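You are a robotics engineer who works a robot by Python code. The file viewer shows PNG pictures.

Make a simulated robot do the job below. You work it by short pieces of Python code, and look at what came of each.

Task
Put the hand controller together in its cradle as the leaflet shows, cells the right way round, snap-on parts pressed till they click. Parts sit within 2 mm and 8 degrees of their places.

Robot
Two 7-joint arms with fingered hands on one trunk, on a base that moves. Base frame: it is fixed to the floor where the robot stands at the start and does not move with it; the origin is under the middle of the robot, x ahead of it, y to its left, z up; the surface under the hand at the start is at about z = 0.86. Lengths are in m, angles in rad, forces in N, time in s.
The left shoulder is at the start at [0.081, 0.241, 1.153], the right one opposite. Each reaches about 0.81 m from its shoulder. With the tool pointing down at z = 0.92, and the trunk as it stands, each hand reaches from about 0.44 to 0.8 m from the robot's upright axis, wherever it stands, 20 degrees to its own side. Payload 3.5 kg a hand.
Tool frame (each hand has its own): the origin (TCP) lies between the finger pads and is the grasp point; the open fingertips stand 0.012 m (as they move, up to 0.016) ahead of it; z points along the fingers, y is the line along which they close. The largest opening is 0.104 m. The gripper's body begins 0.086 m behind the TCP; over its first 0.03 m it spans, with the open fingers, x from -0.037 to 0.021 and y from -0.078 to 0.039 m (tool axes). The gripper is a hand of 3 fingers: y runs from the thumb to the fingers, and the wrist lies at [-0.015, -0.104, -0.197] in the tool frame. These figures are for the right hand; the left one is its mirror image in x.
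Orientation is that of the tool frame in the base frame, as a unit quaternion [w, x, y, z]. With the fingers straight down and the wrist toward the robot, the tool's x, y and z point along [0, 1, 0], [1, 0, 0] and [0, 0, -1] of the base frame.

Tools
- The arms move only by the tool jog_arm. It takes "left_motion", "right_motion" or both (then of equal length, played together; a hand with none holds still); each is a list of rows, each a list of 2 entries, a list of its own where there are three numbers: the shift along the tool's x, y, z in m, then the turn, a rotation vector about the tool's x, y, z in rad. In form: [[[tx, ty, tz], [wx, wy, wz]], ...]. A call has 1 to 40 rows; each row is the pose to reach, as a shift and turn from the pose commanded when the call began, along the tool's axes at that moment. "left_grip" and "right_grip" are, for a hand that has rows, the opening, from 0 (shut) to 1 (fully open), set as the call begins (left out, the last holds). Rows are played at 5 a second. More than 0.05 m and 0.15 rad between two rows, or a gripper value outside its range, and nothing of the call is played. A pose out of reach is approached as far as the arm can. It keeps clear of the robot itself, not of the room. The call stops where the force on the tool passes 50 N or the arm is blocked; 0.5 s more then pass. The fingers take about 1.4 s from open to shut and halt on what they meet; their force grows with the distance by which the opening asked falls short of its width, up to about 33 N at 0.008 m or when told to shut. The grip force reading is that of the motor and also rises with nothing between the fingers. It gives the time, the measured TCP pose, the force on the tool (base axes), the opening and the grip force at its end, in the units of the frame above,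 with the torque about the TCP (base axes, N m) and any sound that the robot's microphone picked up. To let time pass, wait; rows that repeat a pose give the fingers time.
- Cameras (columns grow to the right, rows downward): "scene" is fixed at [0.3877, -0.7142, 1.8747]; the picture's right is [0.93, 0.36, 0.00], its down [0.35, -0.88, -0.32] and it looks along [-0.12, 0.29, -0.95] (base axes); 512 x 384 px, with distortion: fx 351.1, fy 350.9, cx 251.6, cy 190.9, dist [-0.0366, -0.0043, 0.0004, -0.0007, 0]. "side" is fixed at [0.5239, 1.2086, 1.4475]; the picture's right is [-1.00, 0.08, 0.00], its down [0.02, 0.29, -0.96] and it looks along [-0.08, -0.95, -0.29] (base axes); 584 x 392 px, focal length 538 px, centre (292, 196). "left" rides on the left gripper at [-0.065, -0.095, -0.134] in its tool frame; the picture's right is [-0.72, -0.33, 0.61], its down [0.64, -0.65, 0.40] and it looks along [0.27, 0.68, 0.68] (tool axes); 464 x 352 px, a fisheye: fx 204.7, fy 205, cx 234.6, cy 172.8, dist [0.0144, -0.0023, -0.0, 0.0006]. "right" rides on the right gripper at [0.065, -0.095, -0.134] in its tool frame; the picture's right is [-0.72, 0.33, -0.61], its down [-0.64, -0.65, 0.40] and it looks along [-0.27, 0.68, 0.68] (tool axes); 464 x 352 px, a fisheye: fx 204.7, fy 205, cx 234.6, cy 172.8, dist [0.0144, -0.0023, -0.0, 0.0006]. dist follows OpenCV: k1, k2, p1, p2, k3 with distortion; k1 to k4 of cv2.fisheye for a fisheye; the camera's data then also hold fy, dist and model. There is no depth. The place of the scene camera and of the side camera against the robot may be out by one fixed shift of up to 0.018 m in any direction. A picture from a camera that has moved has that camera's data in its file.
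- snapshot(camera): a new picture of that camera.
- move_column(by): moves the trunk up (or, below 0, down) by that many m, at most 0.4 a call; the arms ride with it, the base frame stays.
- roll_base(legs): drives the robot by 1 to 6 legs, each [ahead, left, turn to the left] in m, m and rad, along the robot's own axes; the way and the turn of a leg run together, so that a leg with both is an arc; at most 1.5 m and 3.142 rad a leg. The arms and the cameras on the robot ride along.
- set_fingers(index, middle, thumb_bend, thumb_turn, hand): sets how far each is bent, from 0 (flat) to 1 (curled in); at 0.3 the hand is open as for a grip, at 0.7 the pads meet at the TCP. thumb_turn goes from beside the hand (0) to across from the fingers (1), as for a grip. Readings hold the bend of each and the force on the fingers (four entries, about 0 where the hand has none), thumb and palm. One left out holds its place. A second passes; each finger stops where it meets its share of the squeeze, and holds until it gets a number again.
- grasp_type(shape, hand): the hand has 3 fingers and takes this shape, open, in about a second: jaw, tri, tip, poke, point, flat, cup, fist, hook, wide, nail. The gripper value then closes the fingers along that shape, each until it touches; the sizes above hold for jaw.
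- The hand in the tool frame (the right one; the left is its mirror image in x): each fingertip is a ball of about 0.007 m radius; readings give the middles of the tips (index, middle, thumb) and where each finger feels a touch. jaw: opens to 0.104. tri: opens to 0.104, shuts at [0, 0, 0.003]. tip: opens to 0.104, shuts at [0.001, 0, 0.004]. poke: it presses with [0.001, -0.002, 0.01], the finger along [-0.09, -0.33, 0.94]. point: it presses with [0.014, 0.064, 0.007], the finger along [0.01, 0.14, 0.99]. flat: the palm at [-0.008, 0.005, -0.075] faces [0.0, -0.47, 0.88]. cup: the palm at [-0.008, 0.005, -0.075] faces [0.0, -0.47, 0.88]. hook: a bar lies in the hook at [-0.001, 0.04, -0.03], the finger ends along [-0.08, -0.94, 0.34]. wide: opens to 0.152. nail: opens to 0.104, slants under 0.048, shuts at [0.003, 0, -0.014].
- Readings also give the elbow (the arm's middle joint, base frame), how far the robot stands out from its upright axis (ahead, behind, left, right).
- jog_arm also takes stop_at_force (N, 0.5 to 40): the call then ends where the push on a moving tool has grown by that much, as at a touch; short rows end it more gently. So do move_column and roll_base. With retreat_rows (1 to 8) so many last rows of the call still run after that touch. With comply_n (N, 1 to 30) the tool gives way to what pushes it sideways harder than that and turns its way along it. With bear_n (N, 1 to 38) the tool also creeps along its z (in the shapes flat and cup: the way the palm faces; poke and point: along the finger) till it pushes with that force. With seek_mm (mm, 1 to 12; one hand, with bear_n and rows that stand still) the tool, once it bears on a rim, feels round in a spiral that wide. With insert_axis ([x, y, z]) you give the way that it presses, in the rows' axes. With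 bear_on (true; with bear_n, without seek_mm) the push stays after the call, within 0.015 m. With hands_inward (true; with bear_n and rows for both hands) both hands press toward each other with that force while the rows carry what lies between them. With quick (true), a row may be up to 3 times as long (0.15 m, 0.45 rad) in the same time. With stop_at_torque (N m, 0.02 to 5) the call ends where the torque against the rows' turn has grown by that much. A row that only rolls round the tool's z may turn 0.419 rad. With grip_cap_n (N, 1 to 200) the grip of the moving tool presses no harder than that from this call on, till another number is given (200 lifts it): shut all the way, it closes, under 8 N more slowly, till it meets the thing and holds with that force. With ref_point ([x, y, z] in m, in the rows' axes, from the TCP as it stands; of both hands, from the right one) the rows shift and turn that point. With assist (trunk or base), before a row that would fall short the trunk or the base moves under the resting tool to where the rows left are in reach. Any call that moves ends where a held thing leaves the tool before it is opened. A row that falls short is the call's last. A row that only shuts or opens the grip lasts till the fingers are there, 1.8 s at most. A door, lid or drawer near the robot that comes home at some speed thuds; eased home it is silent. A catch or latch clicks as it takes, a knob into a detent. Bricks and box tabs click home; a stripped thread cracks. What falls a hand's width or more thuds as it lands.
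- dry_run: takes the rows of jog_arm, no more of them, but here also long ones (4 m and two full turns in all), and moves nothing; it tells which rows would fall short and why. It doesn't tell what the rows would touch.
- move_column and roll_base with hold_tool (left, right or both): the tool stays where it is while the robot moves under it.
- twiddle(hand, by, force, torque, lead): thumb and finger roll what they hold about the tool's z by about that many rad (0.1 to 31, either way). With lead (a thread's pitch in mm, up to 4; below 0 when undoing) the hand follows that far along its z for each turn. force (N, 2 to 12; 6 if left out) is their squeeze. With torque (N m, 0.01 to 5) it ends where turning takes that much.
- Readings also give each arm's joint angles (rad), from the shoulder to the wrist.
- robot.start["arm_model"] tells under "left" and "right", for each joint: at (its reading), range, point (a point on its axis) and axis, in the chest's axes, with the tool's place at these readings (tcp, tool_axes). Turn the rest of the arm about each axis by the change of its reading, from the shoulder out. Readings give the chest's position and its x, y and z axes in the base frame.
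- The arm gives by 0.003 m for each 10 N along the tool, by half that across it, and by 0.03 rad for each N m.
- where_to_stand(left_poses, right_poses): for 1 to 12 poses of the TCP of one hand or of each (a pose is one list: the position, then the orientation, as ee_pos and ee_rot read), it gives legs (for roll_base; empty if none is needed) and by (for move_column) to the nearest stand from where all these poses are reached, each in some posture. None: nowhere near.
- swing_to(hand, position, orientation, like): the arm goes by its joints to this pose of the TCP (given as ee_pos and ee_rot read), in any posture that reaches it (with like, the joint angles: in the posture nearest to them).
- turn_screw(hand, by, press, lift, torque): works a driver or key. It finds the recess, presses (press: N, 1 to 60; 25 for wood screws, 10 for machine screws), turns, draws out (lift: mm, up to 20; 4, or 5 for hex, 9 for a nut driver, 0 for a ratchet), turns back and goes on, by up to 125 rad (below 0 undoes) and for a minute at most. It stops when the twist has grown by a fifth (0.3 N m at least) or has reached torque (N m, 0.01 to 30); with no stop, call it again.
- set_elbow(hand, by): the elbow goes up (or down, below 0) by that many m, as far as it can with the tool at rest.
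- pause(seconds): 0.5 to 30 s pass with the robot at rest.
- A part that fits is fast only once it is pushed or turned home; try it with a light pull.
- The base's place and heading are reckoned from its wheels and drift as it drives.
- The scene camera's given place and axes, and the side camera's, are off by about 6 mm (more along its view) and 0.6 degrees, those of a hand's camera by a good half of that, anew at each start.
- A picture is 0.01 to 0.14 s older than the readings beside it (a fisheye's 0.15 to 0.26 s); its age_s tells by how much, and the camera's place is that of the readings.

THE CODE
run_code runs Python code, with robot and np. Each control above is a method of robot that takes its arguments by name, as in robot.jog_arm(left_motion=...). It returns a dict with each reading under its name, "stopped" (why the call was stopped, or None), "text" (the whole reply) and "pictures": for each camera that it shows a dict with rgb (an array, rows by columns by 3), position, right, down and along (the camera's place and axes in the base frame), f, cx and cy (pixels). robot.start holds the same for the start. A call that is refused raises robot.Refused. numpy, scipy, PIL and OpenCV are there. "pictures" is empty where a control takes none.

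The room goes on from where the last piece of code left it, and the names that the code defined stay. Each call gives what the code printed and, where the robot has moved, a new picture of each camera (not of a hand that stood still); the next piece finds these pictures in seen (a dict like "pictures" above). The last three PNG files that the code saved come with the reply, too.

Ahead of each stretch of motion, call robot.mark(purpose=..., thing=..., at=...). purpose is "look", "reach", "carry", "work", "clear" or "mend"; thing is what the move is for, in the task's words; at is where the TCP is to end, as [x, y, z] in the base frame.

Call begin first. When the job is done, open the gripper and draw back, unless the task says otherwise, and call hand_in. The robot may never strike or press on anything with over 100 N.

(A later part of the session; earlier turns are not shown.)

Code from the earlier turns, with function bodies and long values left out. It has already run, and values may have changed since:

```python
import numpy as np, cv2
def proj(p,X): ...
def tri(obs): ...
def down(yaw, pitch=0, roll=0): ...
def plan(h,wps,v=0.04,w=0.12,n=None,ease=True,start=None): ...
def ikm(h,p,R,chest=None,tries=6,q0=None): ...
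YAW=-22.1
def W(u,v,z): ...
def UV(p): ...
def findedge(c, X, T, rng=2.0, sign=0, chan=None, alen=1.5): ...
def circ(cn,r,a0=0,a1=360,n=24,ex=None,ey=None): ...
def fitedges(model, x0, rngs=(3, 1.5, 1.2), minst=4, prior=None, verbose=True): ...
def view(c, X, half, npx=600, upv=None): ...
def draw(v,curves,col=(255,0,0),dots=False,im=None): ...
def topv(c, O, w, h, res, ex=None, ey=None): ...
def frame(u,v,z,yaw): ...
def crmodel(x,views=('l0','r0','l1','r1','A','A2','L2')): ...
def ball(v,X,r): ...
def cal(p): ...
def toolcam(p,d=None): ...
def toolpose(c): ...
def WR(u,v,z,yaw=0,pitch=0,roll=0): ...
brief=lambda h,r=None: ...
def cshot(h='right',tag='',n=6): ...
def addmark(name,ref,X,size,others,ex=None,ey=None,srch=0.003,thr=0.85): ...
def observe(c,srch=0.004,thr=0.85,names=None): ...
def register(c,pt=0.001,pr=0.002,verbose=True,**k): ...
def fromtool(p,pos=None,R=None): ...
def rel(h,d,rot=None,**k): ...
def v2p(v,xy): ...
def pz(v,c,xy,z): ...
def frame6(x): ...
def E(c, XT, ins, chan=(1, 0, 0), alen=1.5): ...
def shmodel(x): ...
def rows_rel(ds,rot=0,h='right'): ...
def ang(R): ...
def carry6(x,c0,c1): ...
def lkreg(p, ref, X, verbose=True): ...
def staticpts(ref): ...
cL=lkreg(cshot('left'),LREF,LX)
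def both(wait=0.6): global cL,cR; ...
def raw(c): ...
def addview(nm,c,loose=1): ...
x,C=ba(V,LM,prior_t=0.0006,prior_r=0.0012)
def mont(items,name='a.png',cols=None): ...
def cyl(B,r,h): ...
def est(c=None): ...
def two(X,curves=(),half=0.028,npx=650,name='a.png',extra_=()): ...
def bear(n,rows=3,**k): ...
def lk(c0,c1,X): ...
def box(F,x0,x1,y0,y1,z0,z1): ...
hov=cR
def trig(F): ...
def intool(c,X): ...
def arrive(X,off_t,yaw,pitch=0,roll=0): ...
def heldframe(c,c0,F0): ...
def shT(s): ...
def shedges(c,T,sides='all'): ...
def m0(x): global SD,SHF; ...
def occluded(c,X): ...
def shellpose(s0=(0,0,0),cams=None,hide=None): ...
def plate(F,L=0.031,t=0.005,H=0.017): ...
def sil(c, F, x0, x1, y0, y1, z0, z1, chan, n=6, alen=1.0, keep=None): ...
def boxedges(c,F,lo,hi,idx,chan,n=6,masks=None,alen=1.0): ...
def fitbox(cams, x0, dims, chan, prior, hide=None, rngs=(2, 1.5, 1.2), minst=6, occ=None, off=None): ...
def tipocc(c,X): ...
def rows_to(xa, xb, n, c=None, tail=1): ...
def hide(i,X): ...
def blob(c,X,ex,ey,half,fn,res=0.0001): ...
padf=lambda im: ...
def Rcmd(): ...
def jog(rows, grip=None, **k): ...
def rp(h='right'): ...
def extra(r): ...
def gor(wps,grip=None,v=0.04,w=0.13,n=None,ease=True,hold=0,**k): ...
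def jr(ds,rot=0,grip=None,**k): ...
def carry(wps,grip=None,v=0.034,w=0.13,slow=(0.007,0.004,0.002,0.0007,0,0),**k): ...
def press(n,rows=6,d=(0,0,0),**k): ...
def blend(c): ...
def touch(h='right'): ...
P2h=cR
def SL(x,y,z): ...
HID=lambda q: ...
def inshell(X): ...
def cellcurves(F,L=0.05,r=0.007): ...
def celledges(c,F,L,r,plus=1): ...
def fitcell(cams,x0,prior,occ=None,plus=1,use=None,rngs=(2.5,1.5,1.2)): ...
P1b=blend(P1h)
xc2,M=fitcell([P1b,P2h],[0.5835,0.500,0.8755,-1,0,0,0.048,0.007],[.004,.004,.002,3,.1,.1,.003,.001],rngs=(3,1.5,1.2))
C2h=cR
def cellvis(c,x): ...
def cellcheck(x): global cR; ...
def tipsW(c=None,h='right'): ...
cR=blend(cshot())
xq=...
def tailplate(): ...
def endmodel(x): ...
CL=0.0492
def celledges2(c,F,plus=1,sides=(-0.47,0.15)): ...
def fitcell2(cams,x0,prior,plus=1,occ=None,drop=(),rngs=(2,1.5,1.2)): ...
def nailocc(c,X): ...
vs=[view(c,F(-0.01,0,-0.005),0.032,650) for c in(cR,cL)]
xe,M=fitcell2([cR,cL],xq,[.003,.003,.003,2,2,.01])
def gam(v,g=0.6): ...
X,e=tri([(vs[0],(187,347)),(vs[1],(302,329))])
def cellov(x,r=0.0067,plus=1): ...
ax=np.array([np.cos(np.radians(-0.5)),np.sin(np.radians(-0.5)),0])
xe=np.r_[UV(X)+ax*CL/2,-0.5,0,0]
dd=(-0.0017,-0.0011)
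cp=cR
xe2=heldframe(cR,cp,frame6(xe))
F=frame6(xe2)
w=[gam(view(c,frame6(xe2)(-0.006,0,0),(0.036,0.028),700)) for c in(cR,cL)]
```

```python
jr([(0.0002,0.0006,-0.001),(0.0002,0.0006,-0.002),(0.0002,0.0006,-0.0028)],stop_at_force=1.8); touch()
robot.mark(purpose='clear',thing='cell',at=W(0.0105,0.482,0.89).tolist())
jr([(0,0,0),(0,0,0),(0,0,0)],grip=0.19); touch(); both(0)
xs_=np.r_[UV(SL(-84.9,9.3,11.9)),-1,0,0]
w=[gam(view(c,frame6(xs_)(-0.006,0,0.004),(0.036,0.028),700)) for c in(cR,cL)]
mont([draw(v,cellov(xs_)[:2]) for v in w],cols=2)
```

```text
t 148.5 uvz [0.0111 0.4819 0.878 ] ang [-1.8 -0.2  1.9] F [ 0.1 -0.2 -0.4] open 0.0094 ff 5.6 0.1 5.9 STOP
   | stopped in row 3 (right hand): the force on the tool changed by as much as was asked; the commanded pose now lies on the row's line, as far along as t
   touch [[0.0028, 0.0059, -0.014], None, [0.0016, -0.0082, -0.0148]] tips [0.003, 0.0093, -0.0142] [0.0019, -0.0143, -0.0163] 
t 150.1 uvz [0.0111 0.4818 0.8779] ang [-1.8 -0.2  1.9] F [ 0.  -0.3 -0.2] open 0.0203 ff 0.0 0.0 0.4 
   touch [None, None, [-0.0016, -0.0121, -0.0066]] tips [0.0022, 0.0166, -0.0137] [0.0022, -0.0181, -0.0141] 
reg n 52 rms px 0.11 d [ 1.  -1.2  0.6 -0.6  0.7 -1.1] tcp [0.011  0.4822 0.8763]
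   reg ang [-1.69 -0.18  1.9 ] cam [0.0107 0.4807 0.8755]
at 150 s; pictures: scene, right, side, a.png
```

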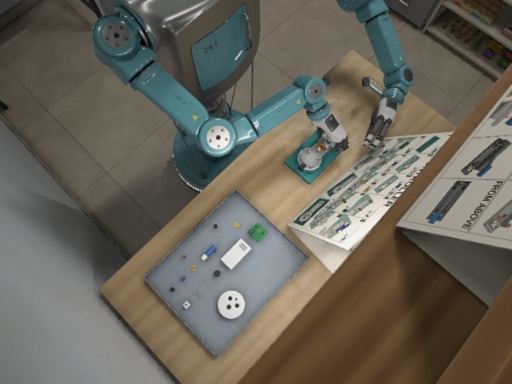

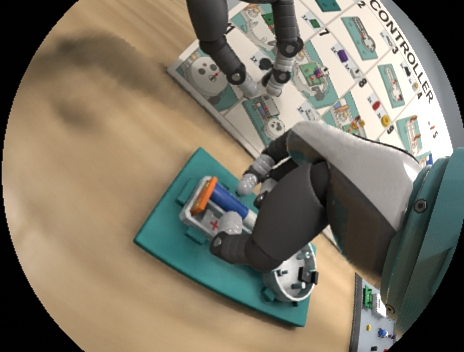

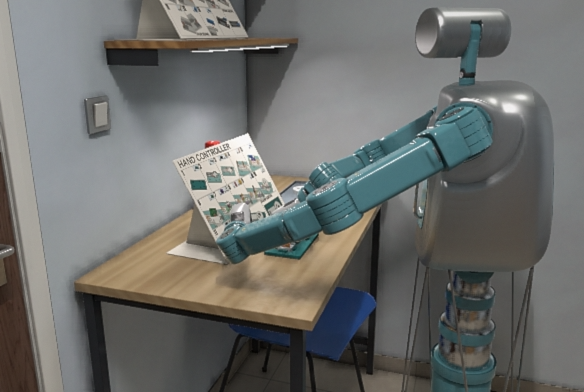

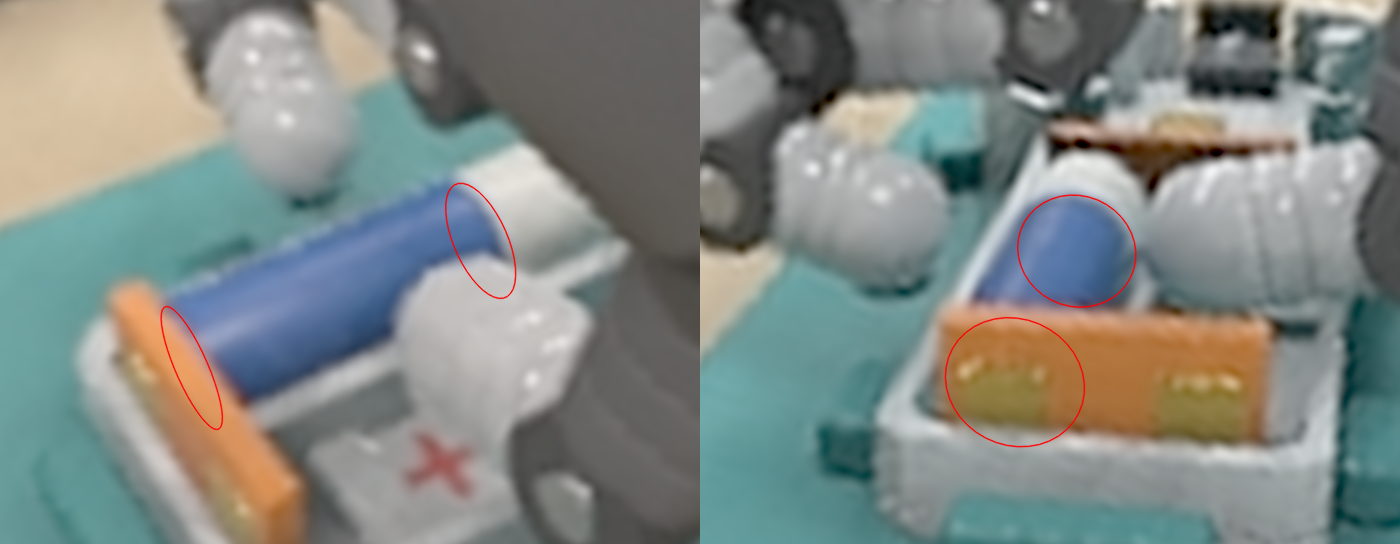

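```python
est(); p=UV(toolpose(cR)[0])
xc1,M=fitcell2([C2h,C['Br']],[0.5012,0.4443,0.8747,-1.4,0,0],[.003,.003,.0007,2,.1,.01],occ=[0,0]); print(xc1)
REF=np.array([0.0022,-0.001,-0.0167])
def test(yaw,pt,ro,via=50):
    R1=down(YAW+yaw,pt,ro); f=lambda z:(W(xc1[0],xc1[1],z)-R1@REF,R1)
    rows=plan('right',[WR(p[0],p[1],0.895,-1.7,2),WR(0.06,0.478,0.912,0,2),WR(0.28,0.45,0.912,via,2,ro/2),(W(xc1[0]-0.04,xc1[1],0.91),down(YAW+yaw*0.9,pt,ro)),f(0.90),f(0.872)],0.045,0.145)
    t=robot.dry_run(right_motion=rows)['text'].split('\n')[0]; q,e,m=ikm('right',*f(0.8745),None,3)
    print(yaw,pt,ro,len(rows),t[:200],'| ik',q.round(2),round(e,3))
for ro in(0,5,10,15): test(178.6,2,ro,70)
for ro in(0,-8,8): test(-181.4,2,ro,-50)
```

```text
fit [ 0.5022  0.4446  0.8731 -1.5707 -0.0184 -0.    ] n 74 rms px 0.36
[ 0.5022  0.4446  0.8731 -1.5707 -0.0184 -0.    ]
178.6 2 0 26 right hand would fall short: row 25, 26 (row 25: joint 6, 7 at its end (1 is at the shoulder); short by 0.001 m and 0.349 rad; another posture of the arm reaches the last pose; with assist the robot l | ik [ 1.41  0.51 -1.87  0.5  -1.32  1.85 -0.02] 0.005
178.6 2 5 26 right hand would fall short: row 25, 26 (row 25: joint 6, 7 at its end (1 is at the shoulder); short by 0.002 m and 0.489 rad; another posture of the arm reaches the last pose; with assist the robot l | ik [ 1.42  0.51 -1.9   0.56 -1.35  1.83  0.07] 0.004
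178.6 2 10 26 right hand would fall short: row 25, 26 (row 25: joint 6, 7 at its end (1 is at the shoulder); short by 0.002 m and 0.646 rad; another posture of the arm reaches the last pose; with assist the robot l | ik [ 1.32 -0.07  1.55  0.61 -1.85 -1.79  2.66] 0.003
178.6 2 15 26 right hand would fall short: row 25, 26 (row 25: joint 6, 7 at its end (1 is at the shoulder); short by 0.003 m and 0.768 rad; another posture of the arm reaches the last pose; with assist the robot l | ik [ 1.4  -0.09  1.84  0.63  0.97  1.68 -0.39] 0.001
-181.4 2 0 27 right hand would fall short: row 22, 23, 24, 25, 26, 27 (row 22: joint 3, 7 at its end (1 is at the shoulder); short by 0.006 m and 0.07 rad; another posture of the arm reaches the last pose; with ass | ik [ 1.41  0.51 -1.87  0.5  -1.32  1.85 -0.02] 0.005
-181.4 2 -8 27 every row is in reach | ik [ 1.37  0.46 -1.76  0.3  -1.33  1.9  -0.22] 0.033
-181.4 2 8 27 right hand would fall short: row 18, 19, 20, 21, 22, 23, 24, 25, 26, 27 (row 18: joint 6, 7 at its end (1 is at the shoulder); short by 0.008 m and 0.105 rad; another posture of the arm reaches the la | ik [ 1.33 -0.05  1.58  0.59 -1.85 -1.8   2.64] 0.004
at 150 s; pictures: scene, side
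```

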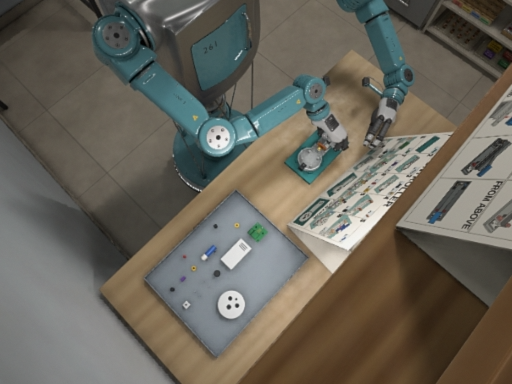

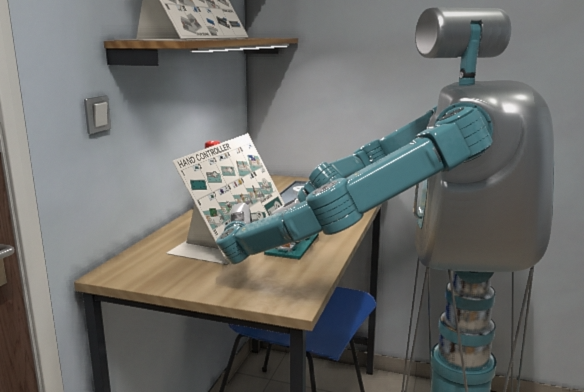

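```python
import inspect
import dis,io,sys
print(sys.version)
def brief(f):
    out=[]
    for i in dis.get_instructions(f):
        if i.opname in('RESUME','CACHE','PRECALL','PUSH_NULL','COPY_FREE_VARS','MAKE_CELL','EXTENDED_ARG'):continue
        if i.opname.startswith('LOAD'): out.append(str(i.argrepr).replace('NULL + ','').replace('NULL|self + ','.')[:30])
        elif i.opname.startswith('STORE'): out.append('='+str(i.argrepr)+';')
        elif i.opname=='BINARY_OP': out.append(i.argrepr)
        elif i.opname=='BINARY_SUBSCR': out.append('[]')
        elif i.opname.startswith('CALL'): out.append('(%s)'%i.arg)
        elif i.opname=='POP_TOP': out.append(';')
        elif i.opname=='RETURN_VALUE': out.append('RET;')
        elif i.opname.startswith('BUILD'): out.append('<%s%s>'%(i.opname[6:9],i.arg))
        else: out.append(i.opname.lower()+(':'+str(i.argrepr) if i.argrepr else ''))
    return ' '.join(out)
for n in ['jog','gor','carry','jr','est','blend','both','arrive','press','rows_to','rp']:
    print(n,':',brief(globals()[n]));print()
```

```text
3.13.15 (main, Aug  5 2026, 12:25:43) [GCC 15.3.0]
jog : pose + NULL 'right' (1) 1 [] =R0; CH 'S' [] to_bool pop_jump_if_true:to L1 CH 'S' [] append + NULL|self R0 copy + NULL|self (0) (1) ; Rcmd + NULL (0) T R0 @ =M, rows; get_iter t w a swap <LIS0> swap get_iter for_iter:to L7 unpack_sequence =t, w; M np array + NULL|self t (1) @ get_iter a swap <LIS0> swap get_iter for_iter:to L4 =a; float + NULL a (1) list_append jump_backward:to L3 end_for ; swap =a; M np array + NULL|self w (1) @ get_iter a swap <LIS0> swap get_iter for_iter:to L6 =a; float + NULL a (1) list_append jump_backward:to L5 end_for ; swap =a; <LIS2> list_append jump_backward:to L2 end_for ; =rr; =w; =t; =a; grip pop_jump_if_none:to L8 float + NULL grip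 (1) k 'right_grip' =; 'insert_axis' k contains_op pop_jump_if_false:to L11 M np array + NULL|self k 'insert_axis' [] (1) @ get_iter a swap <LIS0> swap get_iter for_iter:to L10 =a; float + NULL a (1) list_append jump_backward:to L9 end_for ; swap =a; k 'insert_axis' =; note + NULL robot jog_arm () 'right_motion' rr <MAP1> k dict_merge (1) (1) =r; pose + NULL 'right' (1) 1 [] =R1; CH 'Q' [] Rot from_rotvec + NULL|self rr -1 [] 1 [] (1) as_matrix + NULL|self (0) @ =Q; Rot from_matrix + NULL|self Rcmd + NULL (0) CH 'Q' [] T @ Q @ T R1 @ (1) magnitude + NULL|self (0) 0.02 compare_op:bool(>) pop_jump_if_true:to L12 r 'stopped' [] to_bool pop_jump_if_false:to L13 np linalg norm + NULL|self rr -1 [] 1 [] (1) 0.02 compare_op:bool(>) pop_jump_if_false:to L13 CH 'Q' [] Rcmd + NULL (0) T @ R1 @ =Q; print + NULL '   (chain reset)' (1) ; Q CH 'Q' =; CH 'S' [] append + NULL|self R1, Q T @ (1) ; rp + NULL (0) ; extra + NULL r (1) ; r RET; swap ; swap =a; reraise swap ; swap =a; reraise swap ; swap =a; =w; =t; reraise swap ; swap =a; reraise

gor : plan + NULL 'right' wps, v w, n ease (6) =rows; jog + NULL rows, rows -1 [] <LIS1> hold * + grip <TUP2> <MAP0> k dict_merge (1) RET;

carry : pose + NULL 'right' (1) unpack_sequence =p0, R0; wps -1 [] unpack_sequence =pe, Re; jog + NULL plan + NULL 'right' wps None -1 binary_slice pe ez 0.011 * + Re <TUP2> <LIS1> + v, w (4) slow get_iter d swap <LIS0> swap get_iter for_iter:to L2 =d; torow + NULL p0, R0 pe ez d * + Re (4) list_append jump_backward:to L1 end_for ; swap =d; + grip <TUP2> <MAP0> k dict_merge (1) RET; swap ; swap =d; reraise

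jr : jog + NULL rows_rel + NULL ds, rot (2) grip <TUP2> <MAP0> k dict_merge (1) RET;

est : toolpose + NULL c pop_jump_if_not_none:to L1 cR jump_forward:to L2 c (1) unpack_sequence =p, R; p tolist + NULL|self (0) ST 'right_ee_pos' =; R2q + NULL R (1) ST 'right_ee_rot' =; return_const:None

blend : toolpose + NULL c (1) unpack_sequence =p, R; np array + NULL|self c 'st' [] 'right_ee_pos' [] (1) q2R + NULL c 'st' [] 'right_ee_rot' [] (1) =Q, q; fromtool + NULL c, p 0.6 * q 0.4 * + Rot from_matrix + NULL|self np array + NULL|self R, R Q <LIS3> (1) (1) mean + NULL|self (0) as_matrix + NULL|self (0) (3) RET;

both : time sleep + NULL|self wait (1) ; register + NULL cshot + NULL (0) (1) =cR; lkreg + NULL cshot + NULL 'left' (1) LREF LX False (4) =cL; print + NULL '   reg ang' ang + NULL toolpose + NULL cR (1) 1 [] (1) round + NULL|self 2 (1) 'cam' UV + NULL toolpose + NULL cal + NULL PICS -2 [] (1) (1) 0 [] (1) (4) ; return_const:None

arrive : down + NULL YAW yaw + pitch, roll (3) =R, X; R, off_t @ - R <TUP2> RET;

press : jr + NULL d <LIS1> rows * <TUP1> n pose + NULL 'right' (1) 1 [] T ez unary_negative @ tolist + NULL|self (0) ('bear_n', 'insert_axis') <CON2> k dict_merge (1) RET;

rows_to : toolpose + NULL c pop_jump_if_not_none:to L1 cR jump_forward:to L2 c (1) unpack_sequence =p, R; frame6 + NULL xa (1) =Fa; <LIS0> =out; list + NULL np arange + NULL|self 1 n 1 + (2) n / (1) 1 <LIS1> tail * + get_iter for_iter:to L6 =t; n 3 compare_op:bool(>) pop_jump_if_false:to L4 t, t * 3 2 t * - * jump_forward:to L5 t =t; frame6 + NULL np array + NULL|self xa None 6 binary_slice (1) 1 t - * np array + NULL|self xb None 6 binary_slice (1) t * + (1) =Fb, Fb; R Fa R T @ =D, out; append + NULL|self torow + NULL p, R Fb O D, p Fa O - @ + D, R @ (4) (1) ; jump_backward:to L3 end_for ; out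 RET;

rp : pose + NULL h (1) unpack_sequence =p, R; ST h '_finger forces' + [] =f; print + NULL 't' ST 't' [] 'uvz' UV + NULL p (1) 'ang' ang + NULL R (1) round + NULL|self 1 (1) 'F' UV + NULL np array + NULL|self ST h '_wrist_force' + [] (1) (1) round + NULL|self 1 (1) 'open' ST h '_opening' + [] 'ff' f 0 [] f 1 [] f 4 [] ST get + NULL|self 'stopped' (1) to_bool pop_jump_if_false:to L1 'STOP' (15) ; return_const:None '' (15) ; return_const:None
at 150 s; pictures: none, as the robot has not moved
```

```python
for n in ['rows_rel','plan','view','two','topv','frame6','heldframe','draw','mont','cellcheck','cellov','fitcell2','E','fitbox','go','WR','down','ang','cshot','touch','tipsW','circ','cyl','box','ball','tri','onz','gam','fromtool','intool']:
    print(n,':',brief(globals()[n]));print()
```

```text
nexpr> at 0x7f make_function ims get_iter (0) (1) =H; max + NULL <code object <genexpr> at 0x7f make_function ims get_iter (0) (1) =Wd; len + NULL ims (1) unary_negative cols // unary_negative =rows; np zeros + NULL|self rows, H * cols, Wd * 3 <TUP3> np uint8 (2) =out; enumerate + NULL ims (1) get_iter for_iter:to L7 unpack_sequence =k, i; i, out k, cols // H * k, cols // H * i shape 0 [] + <SLI2> k, cols % Wd * k, cols % Wd * i shape 1 [] + <SLI2> <TUP2> =; jump_backward:to L6 end_for ; save + NULL out, name (2) ; return_const:None swap ; swap =i; reraise

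cellcheck : blend + NULL cshot + NULL (0) (1) =cR; cellvis + NULL cR x (2) unpack_sequence =y, M; print + NULL '   tcp' UV + NULL toolpose + NULL cR (1) 0 [] (1) 'cell in tool' intool + NULL cR W + NULL y None 3 binary_slice (0) (2) (4) ; y, M <TUP2> RET;

cellov : frame6 + NULL x (1) =F; CL unary_negative 2 / 0.035 CL 2 / - CL 2 / <TUP3> get_iter s swap <LIS0> swap get_iter for_iter:to L2 =s; circ + NULL F s, plus * 0 0 (3) r, F R None None <SLI2> 1 <TUP2> [] F R None None <SLI2> 2 <TUP2> [] 40 ('ex', 'ey', 'n') (5) 0 [] list_append jump_backward:to L1 end_for ; swap =s; RET; swap ; swap =s; reraise

fitcell2 : np array + NULL|self x0 None 6 binary_slice float (2) =x0; cams plus <TUP2> <code object <lambda> at 0x7f3 make_function set_function_attribute:closure =md0; enumerate + NULL md0 x0 (1) (1) get_iter j e swap <LIS0> swap get_iter for_iter:to L5 unpack_sequence =j, e; occ pop_jump_if_none:to L2 occ, j 4 // [] to_bool pop_jump_if_false:to L3 nailocc + NULL e 0 [] e 1 [] (2) unary_invert jump_forward:to L4 np ones + NULL|self len + NULL e 1 [] (1) bool (2) j, drop contains_op & list_append jump_backward:to L1 end_for ; swap =e; =j; =ms; md0 ms <TUP2> <code object <lambda> at 0x7f3 make_function set_function_attribute:closure =md; fitedges + NULL md, x0 rngs 4 prior ('minst', 'prior') (5) =x, x; md x (1) <TUP2> RET; swap ; swap =e; =j; reraise

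E : XT unpack_sequence =X, T; proj + NULL c, X (2) =uv; proj + NULL c, X T 0.0001 * + (2) uv - =t; np c_ t None None <SLI2> 1 <TUP2> [] unary_negative t None None <SLI2> 0 <TUP2> [] <TUP2> [] =n; np sign + NULL|self proj + NULL c np broadcast_to + NULL|self ins, X shape (2) (2) uv - n * sum + NULL|self 1 (1) (1) =s; 1 s, s 0 compare_op:== =; c, X T, s None None <SLI2> None <TUP2> [] * dict + NULL 1 chan, alen ('sign', 'chan', 'alen') (3) <TUP4> RET;

fitbox : <code object geo at 0x7f321a9f make_function =geo; np r_ x0, dims off to_bool pop_jump_if_false:to L1 <LIS0> (0, 0, 0) list_extend jump_forward:to L2 <LIS0> <TUP3> [] =x0; geo x0 (1) unpack_sequence =F, lo; =hi; cams get_iter c swap <LIS0> swap get_iter for_iter:to L4 =c; sil + NULL c, F lo 0 [] hi 0 [] lo 1 [] hi 1 [] lo 2 [] hi 2 [] chan (9) list_append jump_backward:to L3 end_for ; swap =c; =idx; <LIS0> =masks; enumerate + NULL zip + NULL cams idx (2) (1) get_iter for_iter:to L10 unpack_sequence =i; unpack_sequence =c, ix; <LIS0> =ms; boxedges + NULL c, F lo, hi ix chan (6) get_iter for_iter:to L9 =e; np ones + NULL|self len + NULL e 1 [] (1) bool (2) =m; occ pop_jump_if_none:to L7 occ, i [] to_bool pop_jump_if_false:to L7 m tipocc + NULL c e 1 [] (2) unary_invert &= =m; hide pop_jump_if_none:to L8 m hide i e 1 [] (2) unary_invert &= =m; ms append + NULL|self m (1) ; jump_backward:to L6 end_for ; masks append + NULL|self ms (1) ; jump_backward:to L5 end_for ; cams chan geo idx masks off <TUP6> <code object md at 0x7f321a539 make_function set_function_attribute:closure =md; fitedges + NULL md x0, rngs minst list + NULL prior (1) off to_bool pop_jump_if_false:to L11 off <LIS1> 3 * jump_forward:to L12 <LIS0> + ('minst', 'prior') (5) =x; x md x (1) <TUP2> RET; swap ; swap =c; reraise

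go : plan + NULL h, wps v, w n, ease (6) =rows, rows; rows -1 [] <LIS1> hold * += =rows; h '_motion' + rows <MAP1> =a; grip pop_jump_if_none:to L1 float + NULL grip (1) a, h '_grip' + =; note + NULL robot jog_arm () <MAP0> a dict_merge kw dict_merge (1) (1) =r; show to_bool pop_jump_if_false:to L2 brief + NULL h (1) ; extra + NULL r (1) ; r RET;

WR : W + NULL u, v z (3) down + NULL YAW yaw + pitch, roll (3) <TUP2> RET;

down : np array + NULL|self <LIS0> (0, 1, 0) list_extend <LIS0> (1, 0, 0) list_extend <LIS0> (0, 0, -1.0) list_extend <LIS3> (1) T =R0; Rot from_euler + NULL|self 'z' yaw True ('degrees',) (3) as_matrix + NULL|self (0) R0 @ Rot from_euler + NULL|self 'x' pitch unary_negative True ('degrees',) (3) as_matrix + NULL|self (0) @ Rot from_euler + NULL|self 'y' roll True ('degrees',) (3) as_matrix + NULL|self (0) @ RET;

ang : np array + NULL|self eu ev ez <LIS3> (1) =B; np r_ np degrees + NULL|self np arctan2 + NULL|self R (1, 1) [] R (0, 1) [] (2) (1) YAW - np degrees + NULL|self UV + NULL R None None <SLI2> 2 <TUP2> [] (1) None 2 binary_slice (1) <TUP2> [] RET;

cshot : shot + NULL h, n tag (3) =p; np zeros + NULL|self (352, 464) np uint8 (2) =m; cv2 circle + NULL|self m (234, 173) 226 1 -1 (5) ; m, p 'mask' =; cal + NULL p (1) RET;

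touch : LOG -1 [] get + NULL|self h '_touch' + (1) =t; ST h '_fingertips' + [] =tp; print + NULL '   touch' t 'tips' tp 0 [] tp 2 [] ST h '_shape' + [] ('jaw', 'tri', 'wide') contains_op pop_jump_if_false:to L1 tp 1 [] (6) ; return_const:None '' (6) ; return_const:None

tipsW : c pop_jump_if_not_none:to L1 pose + NULL h (1) jump_forward:to L2 toolpose + NULL c (1) unpack_sequence =p, R; c pop_jump_if_not_none:to L3 ST jump_forward:to L4 c 'st' [] =st, p; np array + NULL|self st, h '_fingertips' + [] (1) 0 0 ZB <LIS3> - R T @ + RET;

circ : ex pop_jump_if_not_none:to L1 eu jump_forward:to L2 ex =ex, ey; pop_jump_if_not_none:to L3 ev jump_forward:to L4 ey =ey; np radians + NULL|self np linspace + NULL|self a0, a1 n (3) (1) None None <SLI2> None <TUP2> [] =a, cn; r np cos + NULL|self a (1) ex * np sin + NULL|self a (1) ey * + * + np sin + NULL|self a (1) unary_negative ex * np cos + NULL|self a (1) ey * + <TUP2> RET;

cyl : circ + NULL B, r (2) circ + NULL B ez h * + r (2) <LIS2> RET;

box : np array + NULL|self F x0, y0 z1 (3) F x1, y0 z1 (3) F x1, y1 z1 (3) F x0, y1 z1 (3) F x0, y0 z1 (3) <LIS5> (1) =top; np array + NULL|self F x0, y0 z0 (3) F x1, y0 z0 (3) F x1, y1 z0 (3) F x0, y1 z0 (3) F x0, y0 z0 (3) <LIS5> (1) =bot; top, bot <LIS2> zip + NULL top None 4 binary_slice bot None 4 binary_slice (2) get_iter a b swap <LIS0> swap get_iter for_iter:to L2 unpack_sequence =a, b; np array + NULL|self a, b <LIS2> (1) list_append jump_backward:to L1 end_for ; swap =b; =a; + RET; swap ; swap =b; =a; reraise

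ball : X, v 'position' [] - =d, d; np linalg norm + NULL|self d (1) /= =d; np cross + NULL|self d <LIS0> (1, 0.1, 0.2) list_extend (2) =a, a; np linalg norm + NULL|self a (1) /= =a; circ + NULL X, r a np cross + NULL|self d, a (2) 40 ('ex', 'ey', 'n') (5) 0 [] RET;

tri : np zeros (3, 3) (1) =A; np zeros 3 (1) =b; obs get_iter for_iter:to L2 unpack_sequence =p, uv; ray + NULL p, uv (2) =d; np eye 3 (1) np outer d, d (2) - =M, A; M += =A, b; M, p 'position' [] @ += =b; jump_backward:to L1 end_for ; np linalg solve + NULL|self A, b (2) =X; X, obs get_iter p uv swap <LIS0> swap get_iter for_iter:to L4 unpack_sequence =p, uv; np round proj + NULL p, X (2) uv - 2 (2) list_append jump_backward:to L3 end_for ; swap =uv; =p; <TUP2> RET; swap ; swap =uv; =p; reraise

onz : ray + NULL p, uv (2) =d, z; p 'position' [] 2 [] - d (Ellipsis, 2) [] / =t; p 'position' [] d, t (Ellipsis, None) [] * + RET;

gam : dict + NULL v (1) =v; 255 np clip + NULL|self v 'rgb' [] 0 255 (3) 255 / g ** * v 'rgb' =; v RET;

fromtool : p 'cam' [] =h; toolcam + NULL p (1) =t, pos; pop_jump_if_not_none:to L1 np array + NULL|self p 'st' [] h '_ee_pos' + [] (1) jump_forward:to L2 pos =pos, R; pop_jump_if_not_none:to L3 q2R + NULL p 'st' [] h '_ee_rot' + [] (1) jump_forward:to L4 R =R; camR + NULL t (1) R T @ =M; dict + NULL p (1) =c, c; update + NULL|self pos, R t 'position' [] @ + M 0 [] M 1 [] M 2 [] ('position', 'right', 'down',  (4) ; c RET;

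intool : toolpose + NULL c (1) unpack_sequence =p, R; R T X, p - @ RET;
at 150 s; pictures: none, as the robot has not moved
```

```python
from PIL import Image
ims=[]
for cam in ['scene','left','right','side']:
    r=robot.snapshot(camera=cam)
    im=r['pictures'][cam]['rgb']
    ims.append(Image.fromarray(np.asarray(im,dtype=np.uint8)).resize((928,700),Image.LANCZOS))
M_=Image.new('RGB',(1856,1400))
for i,im in enumerate(ims): M_.paste(im,((i%2)*928,(i//2)*700))
M_.save('a.png')
rp();rp('left')
print([k for k in C.keys()])
```

```text
t 150.1 uvz [0.011  0.4822 0.8763] ang [-1.7 -0.2  1.9] F [ 0.  -0.3 -0.2] open 0.0203 ff 0.0 0.0 0.4 
t 150.1 uvz [-0.0357  0.5679  0.9377] ang [-54.9  45.    8.4] F [ 0.6 -0.2  0.7] open 0.0051 ff 0.0 0.1 0.0 
['l0', 'r0', 'l1', 'r1', 'A', 'A2', 'Br', 'R2', 'L2', 'R3', 'R8', 'L8', 'Rs', 'Ls', 'Rp', 'R7', 'hov']
at 150 s; pictures: a.png
```

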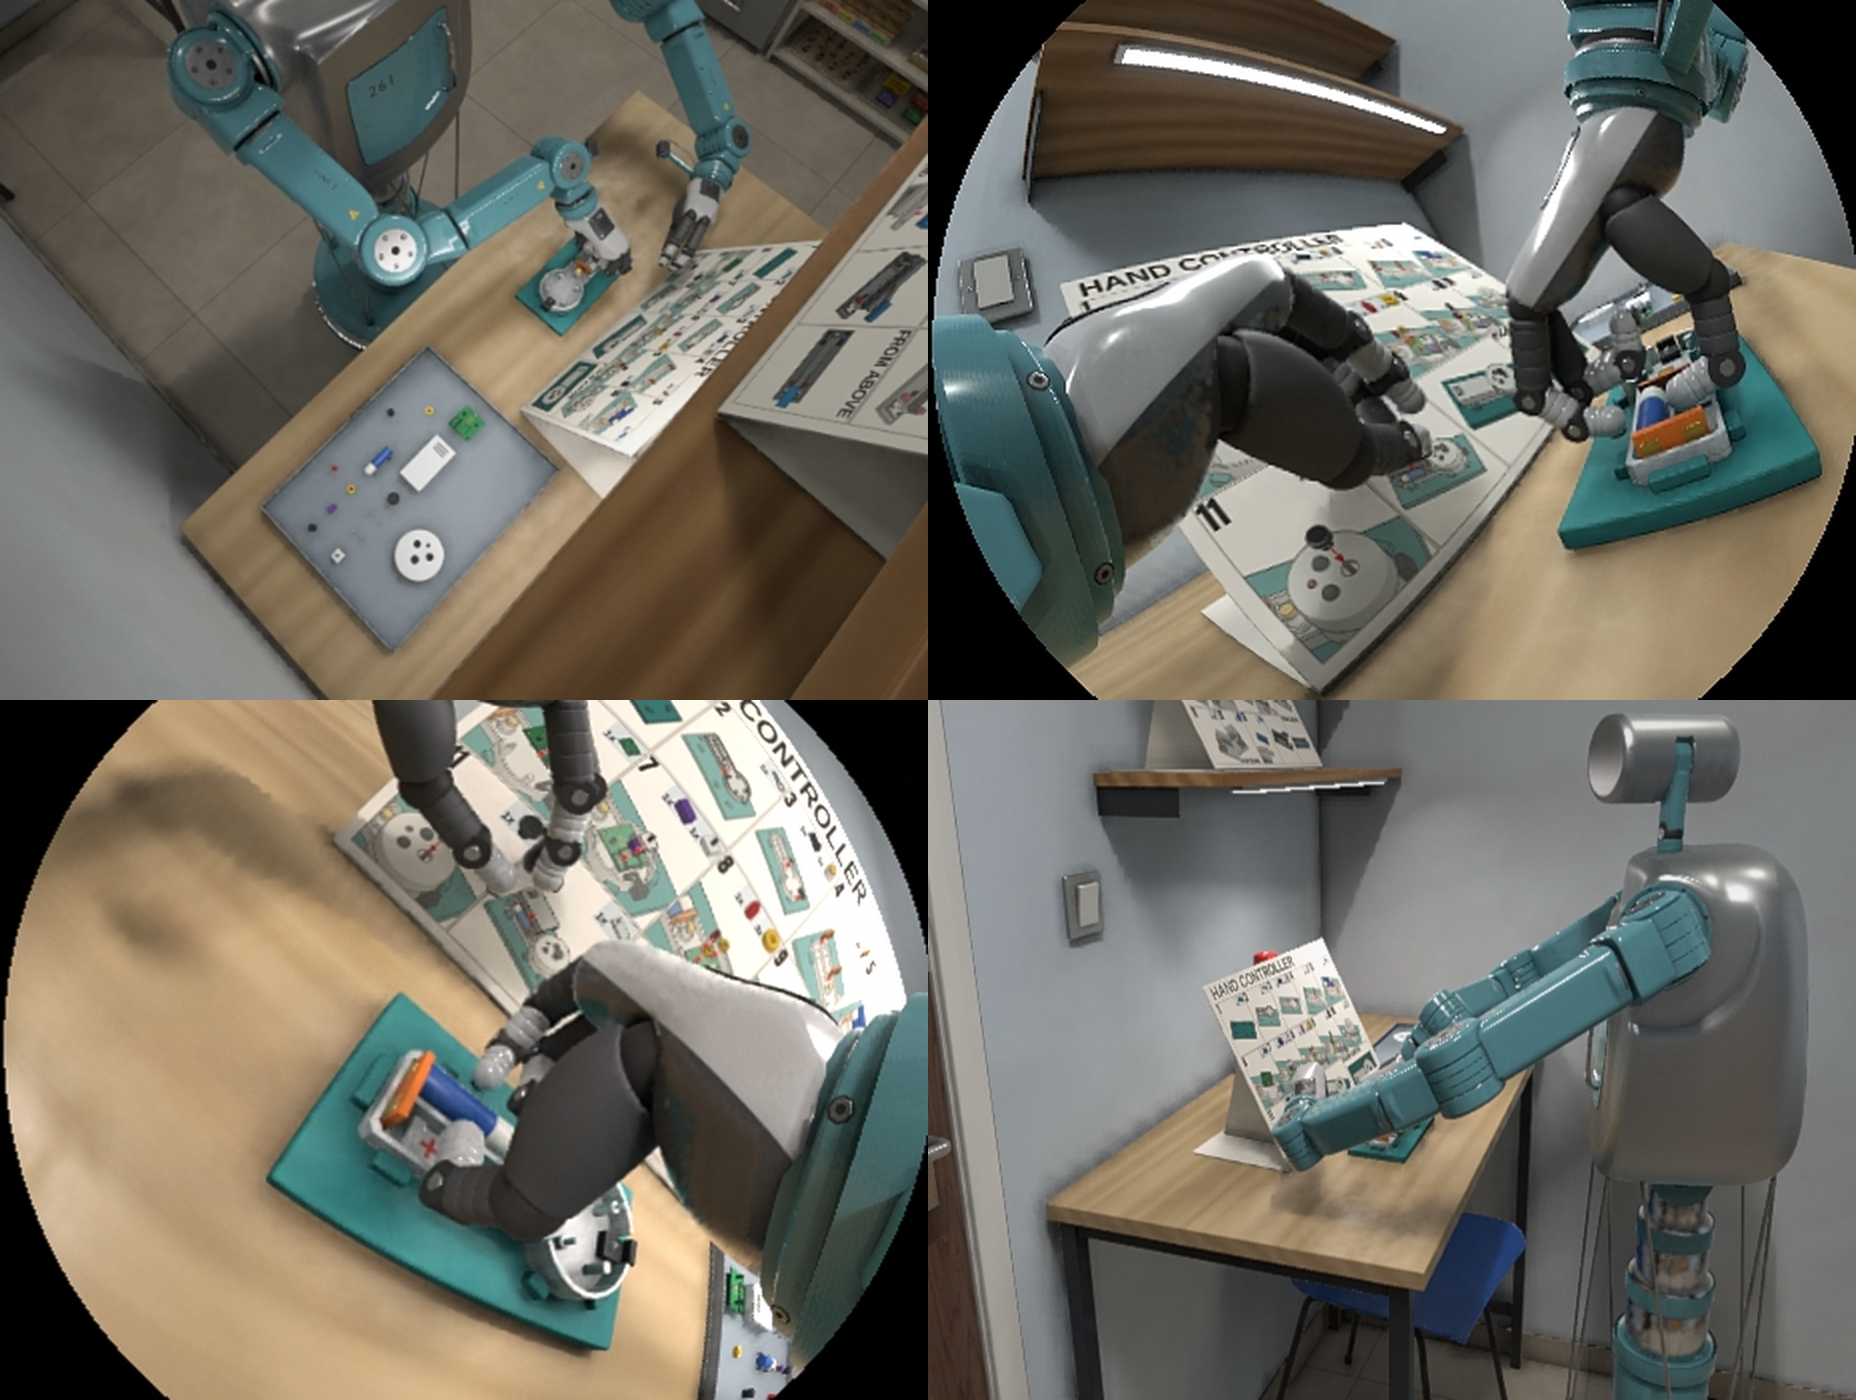

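```python
for n in ['rows_rel','plan','view','two','topv','frame6','heldframe','draw','mont','cellvis','nailocc']:
    print(n,':',brief(globals()[n])[:1500]);print()
print(REF, CL)
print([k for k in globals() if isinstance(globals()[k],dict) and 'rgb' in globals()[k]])
```

```text
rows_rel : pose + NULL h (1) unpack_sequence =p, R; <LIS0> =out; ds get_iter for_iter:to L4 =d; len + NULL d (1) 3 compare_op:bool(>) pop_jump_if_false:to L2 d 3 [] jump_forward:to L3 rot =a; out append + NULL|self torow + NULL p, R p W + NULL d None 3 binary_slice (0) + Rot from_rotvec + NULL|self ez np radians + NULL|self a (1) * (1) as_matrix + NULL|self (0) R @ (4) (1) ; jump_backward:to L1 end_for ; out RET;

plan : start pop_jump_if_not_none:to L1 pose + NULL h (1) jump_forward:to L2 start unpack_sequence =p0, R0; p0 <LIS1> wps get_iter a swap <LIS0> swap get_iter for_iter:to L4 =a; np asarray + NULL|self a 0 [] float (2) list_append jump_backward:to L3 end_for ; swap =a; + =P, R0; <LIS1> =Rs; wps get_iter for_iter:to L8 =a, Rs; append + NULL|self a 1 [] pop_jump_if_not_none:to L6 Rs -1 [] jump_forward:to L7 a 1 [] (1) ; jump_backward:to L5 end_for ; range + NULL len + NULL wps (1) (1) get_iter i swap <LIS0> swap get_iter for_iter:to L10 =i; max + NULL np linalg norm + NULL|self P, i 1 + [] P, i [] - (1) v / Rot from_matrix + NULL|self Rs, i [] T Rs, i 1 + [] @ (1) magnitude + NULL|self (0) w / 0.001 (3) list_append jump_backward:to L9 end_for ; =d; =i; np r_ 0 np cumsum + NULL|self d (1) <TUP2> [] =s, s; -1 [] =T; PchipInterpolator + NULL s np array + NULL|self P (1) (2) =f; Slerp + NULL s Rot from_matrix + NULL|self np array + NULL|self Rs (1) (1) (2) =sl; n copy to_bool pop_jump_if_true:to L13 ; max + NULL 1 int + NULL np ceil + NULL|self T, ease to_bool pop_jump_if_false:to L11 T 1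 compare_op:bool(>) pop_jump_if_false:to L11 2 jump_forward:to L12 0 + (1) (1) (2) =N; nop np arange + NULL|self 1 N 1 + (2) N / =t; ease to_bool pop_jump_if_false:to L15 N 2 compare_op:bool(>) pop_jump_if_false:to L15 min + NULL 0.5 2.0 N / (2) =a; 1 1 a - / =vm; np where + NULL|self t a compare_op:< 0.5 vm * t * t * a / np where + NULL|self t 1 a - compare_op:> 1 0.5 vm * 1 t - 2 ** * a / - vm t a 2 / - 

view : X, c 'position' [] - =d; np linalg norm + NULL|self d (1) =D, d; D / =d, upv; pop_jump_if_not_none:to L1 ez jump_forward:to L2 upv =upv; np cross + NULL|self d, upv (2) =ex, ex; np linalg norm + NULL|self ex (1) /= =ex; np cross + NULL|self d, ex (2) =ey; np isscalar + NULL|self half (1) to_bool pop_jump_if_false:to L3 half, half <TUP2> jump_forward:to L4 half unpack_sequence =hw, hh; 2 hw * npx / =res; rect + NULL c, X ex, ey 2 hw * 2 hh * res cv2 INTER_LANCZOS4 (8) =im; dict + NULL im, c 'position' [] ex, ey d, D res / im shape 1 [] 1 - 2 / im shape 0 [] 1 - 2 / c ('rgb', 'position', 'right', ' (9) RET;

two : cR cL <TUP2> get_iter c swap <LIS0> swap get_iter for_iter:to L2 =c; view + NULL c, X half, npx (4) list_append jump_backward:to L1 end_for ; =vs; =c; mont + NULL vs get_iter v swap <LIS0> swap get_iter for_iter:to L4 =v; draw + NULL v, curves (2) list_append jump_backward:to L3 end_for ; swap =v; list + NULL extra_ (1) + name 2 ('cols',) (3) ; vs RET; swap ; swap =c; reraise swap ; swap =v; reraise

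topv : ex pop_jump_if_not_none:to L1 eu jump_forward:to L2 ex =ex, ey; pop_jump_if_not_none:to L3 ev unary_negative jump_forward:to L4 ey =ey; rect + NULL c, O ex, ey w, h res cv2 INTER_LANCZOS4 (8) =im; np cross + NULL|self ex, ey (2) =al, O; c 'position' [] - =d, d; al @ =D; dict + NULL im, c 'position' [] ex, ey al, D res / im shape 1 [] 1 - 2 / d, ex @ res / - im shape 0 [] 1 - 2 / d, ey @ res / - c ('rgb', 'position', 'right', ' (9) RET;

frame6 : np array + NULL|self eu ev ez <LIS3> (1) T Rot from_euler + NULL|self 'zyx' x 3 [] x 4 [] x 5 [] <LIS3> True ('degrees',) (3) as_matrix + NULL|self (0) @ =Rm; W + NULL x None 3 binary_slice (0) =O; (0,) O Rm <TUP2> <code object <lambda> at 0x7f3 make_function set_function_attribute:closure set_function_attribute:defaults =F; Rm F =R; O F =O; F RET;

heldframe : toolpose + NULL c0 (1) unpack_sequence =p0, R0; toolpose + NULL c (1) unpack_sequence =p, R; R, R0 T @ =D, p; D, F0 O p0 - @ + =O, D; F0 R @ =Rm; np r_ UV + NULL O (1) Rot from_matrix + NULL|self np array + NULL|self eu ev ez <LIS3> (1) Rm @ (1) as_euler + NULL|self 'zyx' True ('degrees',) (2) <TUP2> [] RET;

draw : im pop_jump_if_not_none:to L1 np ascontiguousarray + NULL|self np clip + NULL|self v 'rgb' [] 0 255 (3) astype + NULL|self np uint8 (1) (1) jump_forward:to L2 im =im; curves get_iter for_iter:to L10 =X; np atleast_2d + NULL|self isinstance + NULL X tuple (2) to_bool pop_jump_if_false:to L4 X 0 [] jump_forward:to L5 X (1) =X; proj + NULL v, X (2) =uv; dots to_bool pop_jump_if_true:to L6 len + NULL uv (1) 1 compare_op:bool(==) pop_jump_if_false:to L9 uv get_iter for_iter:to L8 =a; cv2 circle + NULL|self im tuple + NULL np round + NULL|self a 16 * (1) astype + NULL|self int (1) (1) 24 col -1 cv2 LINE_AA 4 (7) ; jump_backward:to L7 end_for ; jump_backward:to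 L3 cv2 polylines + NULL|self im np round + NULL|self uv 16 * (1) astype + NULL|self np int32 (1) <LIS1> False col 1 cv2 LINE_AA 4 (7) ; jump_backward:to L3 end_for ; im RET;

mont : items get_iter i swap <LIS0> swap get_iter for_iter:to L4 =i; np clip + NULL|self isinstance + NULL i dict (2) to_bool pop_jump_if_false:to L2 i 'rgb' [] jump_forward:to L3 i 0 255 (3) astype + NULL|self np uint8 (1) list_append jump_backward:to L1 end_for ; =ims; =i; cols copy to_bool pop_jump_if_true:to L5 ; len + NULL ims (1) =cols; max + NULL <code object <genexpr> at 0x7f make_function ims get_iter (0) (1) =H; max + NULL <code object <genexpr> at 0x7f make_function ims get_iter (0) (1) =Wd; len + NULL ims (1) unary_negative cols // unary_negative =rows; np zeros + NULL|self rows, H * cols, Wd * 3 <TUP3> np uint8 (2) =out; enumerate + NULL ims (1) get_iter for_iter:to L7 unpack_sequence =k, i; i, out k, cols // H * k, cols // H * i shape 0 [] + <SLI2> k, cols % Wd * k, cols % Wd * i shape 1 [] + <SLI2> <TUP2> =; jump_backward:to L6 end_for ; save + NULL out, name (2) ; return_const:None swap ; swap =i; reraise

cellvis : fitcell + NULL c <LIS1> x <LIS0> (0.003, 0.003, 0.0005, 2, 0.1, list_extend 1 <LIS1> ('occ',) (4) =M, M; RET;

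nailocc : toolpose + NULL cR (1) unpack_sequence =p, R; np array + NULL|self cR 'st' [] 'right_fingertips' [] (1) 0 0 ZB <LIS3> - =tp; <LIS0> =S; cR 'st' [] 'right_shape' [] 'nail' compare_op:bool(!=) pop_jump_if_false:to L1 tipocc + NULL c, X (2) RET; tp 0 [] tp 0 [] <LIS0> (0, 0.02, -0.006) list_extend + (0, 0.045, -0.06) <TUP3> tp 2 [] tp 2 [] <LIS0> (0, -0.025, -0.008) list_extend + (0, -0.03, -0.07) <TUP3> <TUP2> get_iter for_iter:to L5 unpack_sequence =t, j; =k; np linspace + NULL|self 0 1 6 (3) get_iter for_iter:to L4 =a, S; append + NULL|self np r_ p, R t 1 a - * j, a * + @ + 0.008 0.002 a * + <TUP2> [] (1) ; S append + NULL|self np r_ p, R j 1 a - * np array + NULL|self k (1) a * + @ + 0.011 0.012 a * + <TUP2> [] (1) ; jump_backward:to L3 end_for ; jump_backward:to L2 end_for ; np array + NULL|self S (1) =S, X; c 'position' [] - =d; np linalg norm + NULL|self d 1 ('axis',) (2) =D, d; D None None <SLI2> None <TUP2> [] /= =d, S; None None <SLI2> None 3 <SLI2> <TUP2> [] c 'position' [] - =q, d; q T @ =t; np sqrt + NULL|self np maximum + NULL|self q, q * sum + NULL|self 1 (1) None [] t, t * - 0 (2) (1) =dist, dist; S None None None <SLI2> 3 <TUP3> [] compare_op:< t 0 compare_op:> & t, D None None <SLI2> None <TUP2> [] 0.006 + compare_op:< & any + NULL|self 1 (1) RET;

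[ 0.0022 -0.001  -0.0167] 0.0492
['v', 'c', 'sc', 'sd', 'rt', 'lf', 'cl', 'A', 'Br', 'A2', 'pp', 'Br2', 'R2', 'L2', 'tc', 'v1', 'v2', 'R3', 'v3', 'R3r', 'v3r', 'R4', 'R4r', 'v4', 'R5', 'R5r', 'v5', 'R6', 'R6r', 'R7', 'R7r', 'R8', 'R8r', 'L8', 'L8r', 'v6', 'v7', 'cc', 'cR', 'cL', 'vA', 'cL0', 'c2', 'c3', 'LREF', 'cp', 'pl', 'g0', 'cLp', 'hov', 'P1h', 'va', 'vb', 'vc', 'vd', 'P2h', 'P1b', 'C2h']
at 150 s; pictures: none, as the robot has not moved
```

```python
def gridcur(u0,u1,v0,v1,z,st=0.02):
    cs=[]
    for u in np.arange(u0,u1+1e-6,st):
        for v_ in np.arange(v0,v1+1e-6,st):
            cs.append(W(u,v_,z)[None])
    return cs
out=[]
for k,c_ in [('Br',C['Br']),('hov',hov),('P1b',P1b),('P2h',P2h),('C2h',C2h),('R7',C['R7'])]:
    print(k,UV(c_['position']))
    t=topv(c_,W(0.50,0.49,0.872),0.36,0.26,0.0004)
    out.append(draw(gam(t,0.8),gridcur(0.34,0.66,0.38,0.60,0.872),dots=True))
mont(out,cols=2)
```

```text
Br [0.4057 0.3758 1.1174]
hov [0.3806 0.3521 1.0268]
P1b [0.5548 0.4899 1.0315]
P2h [0.5829 0.4894 1.0332]
C2h [0.5174 0.4098 1.0319]
R7 [0.3366 0.5179 1.0087]
at 150 s; pictures: a.png
```

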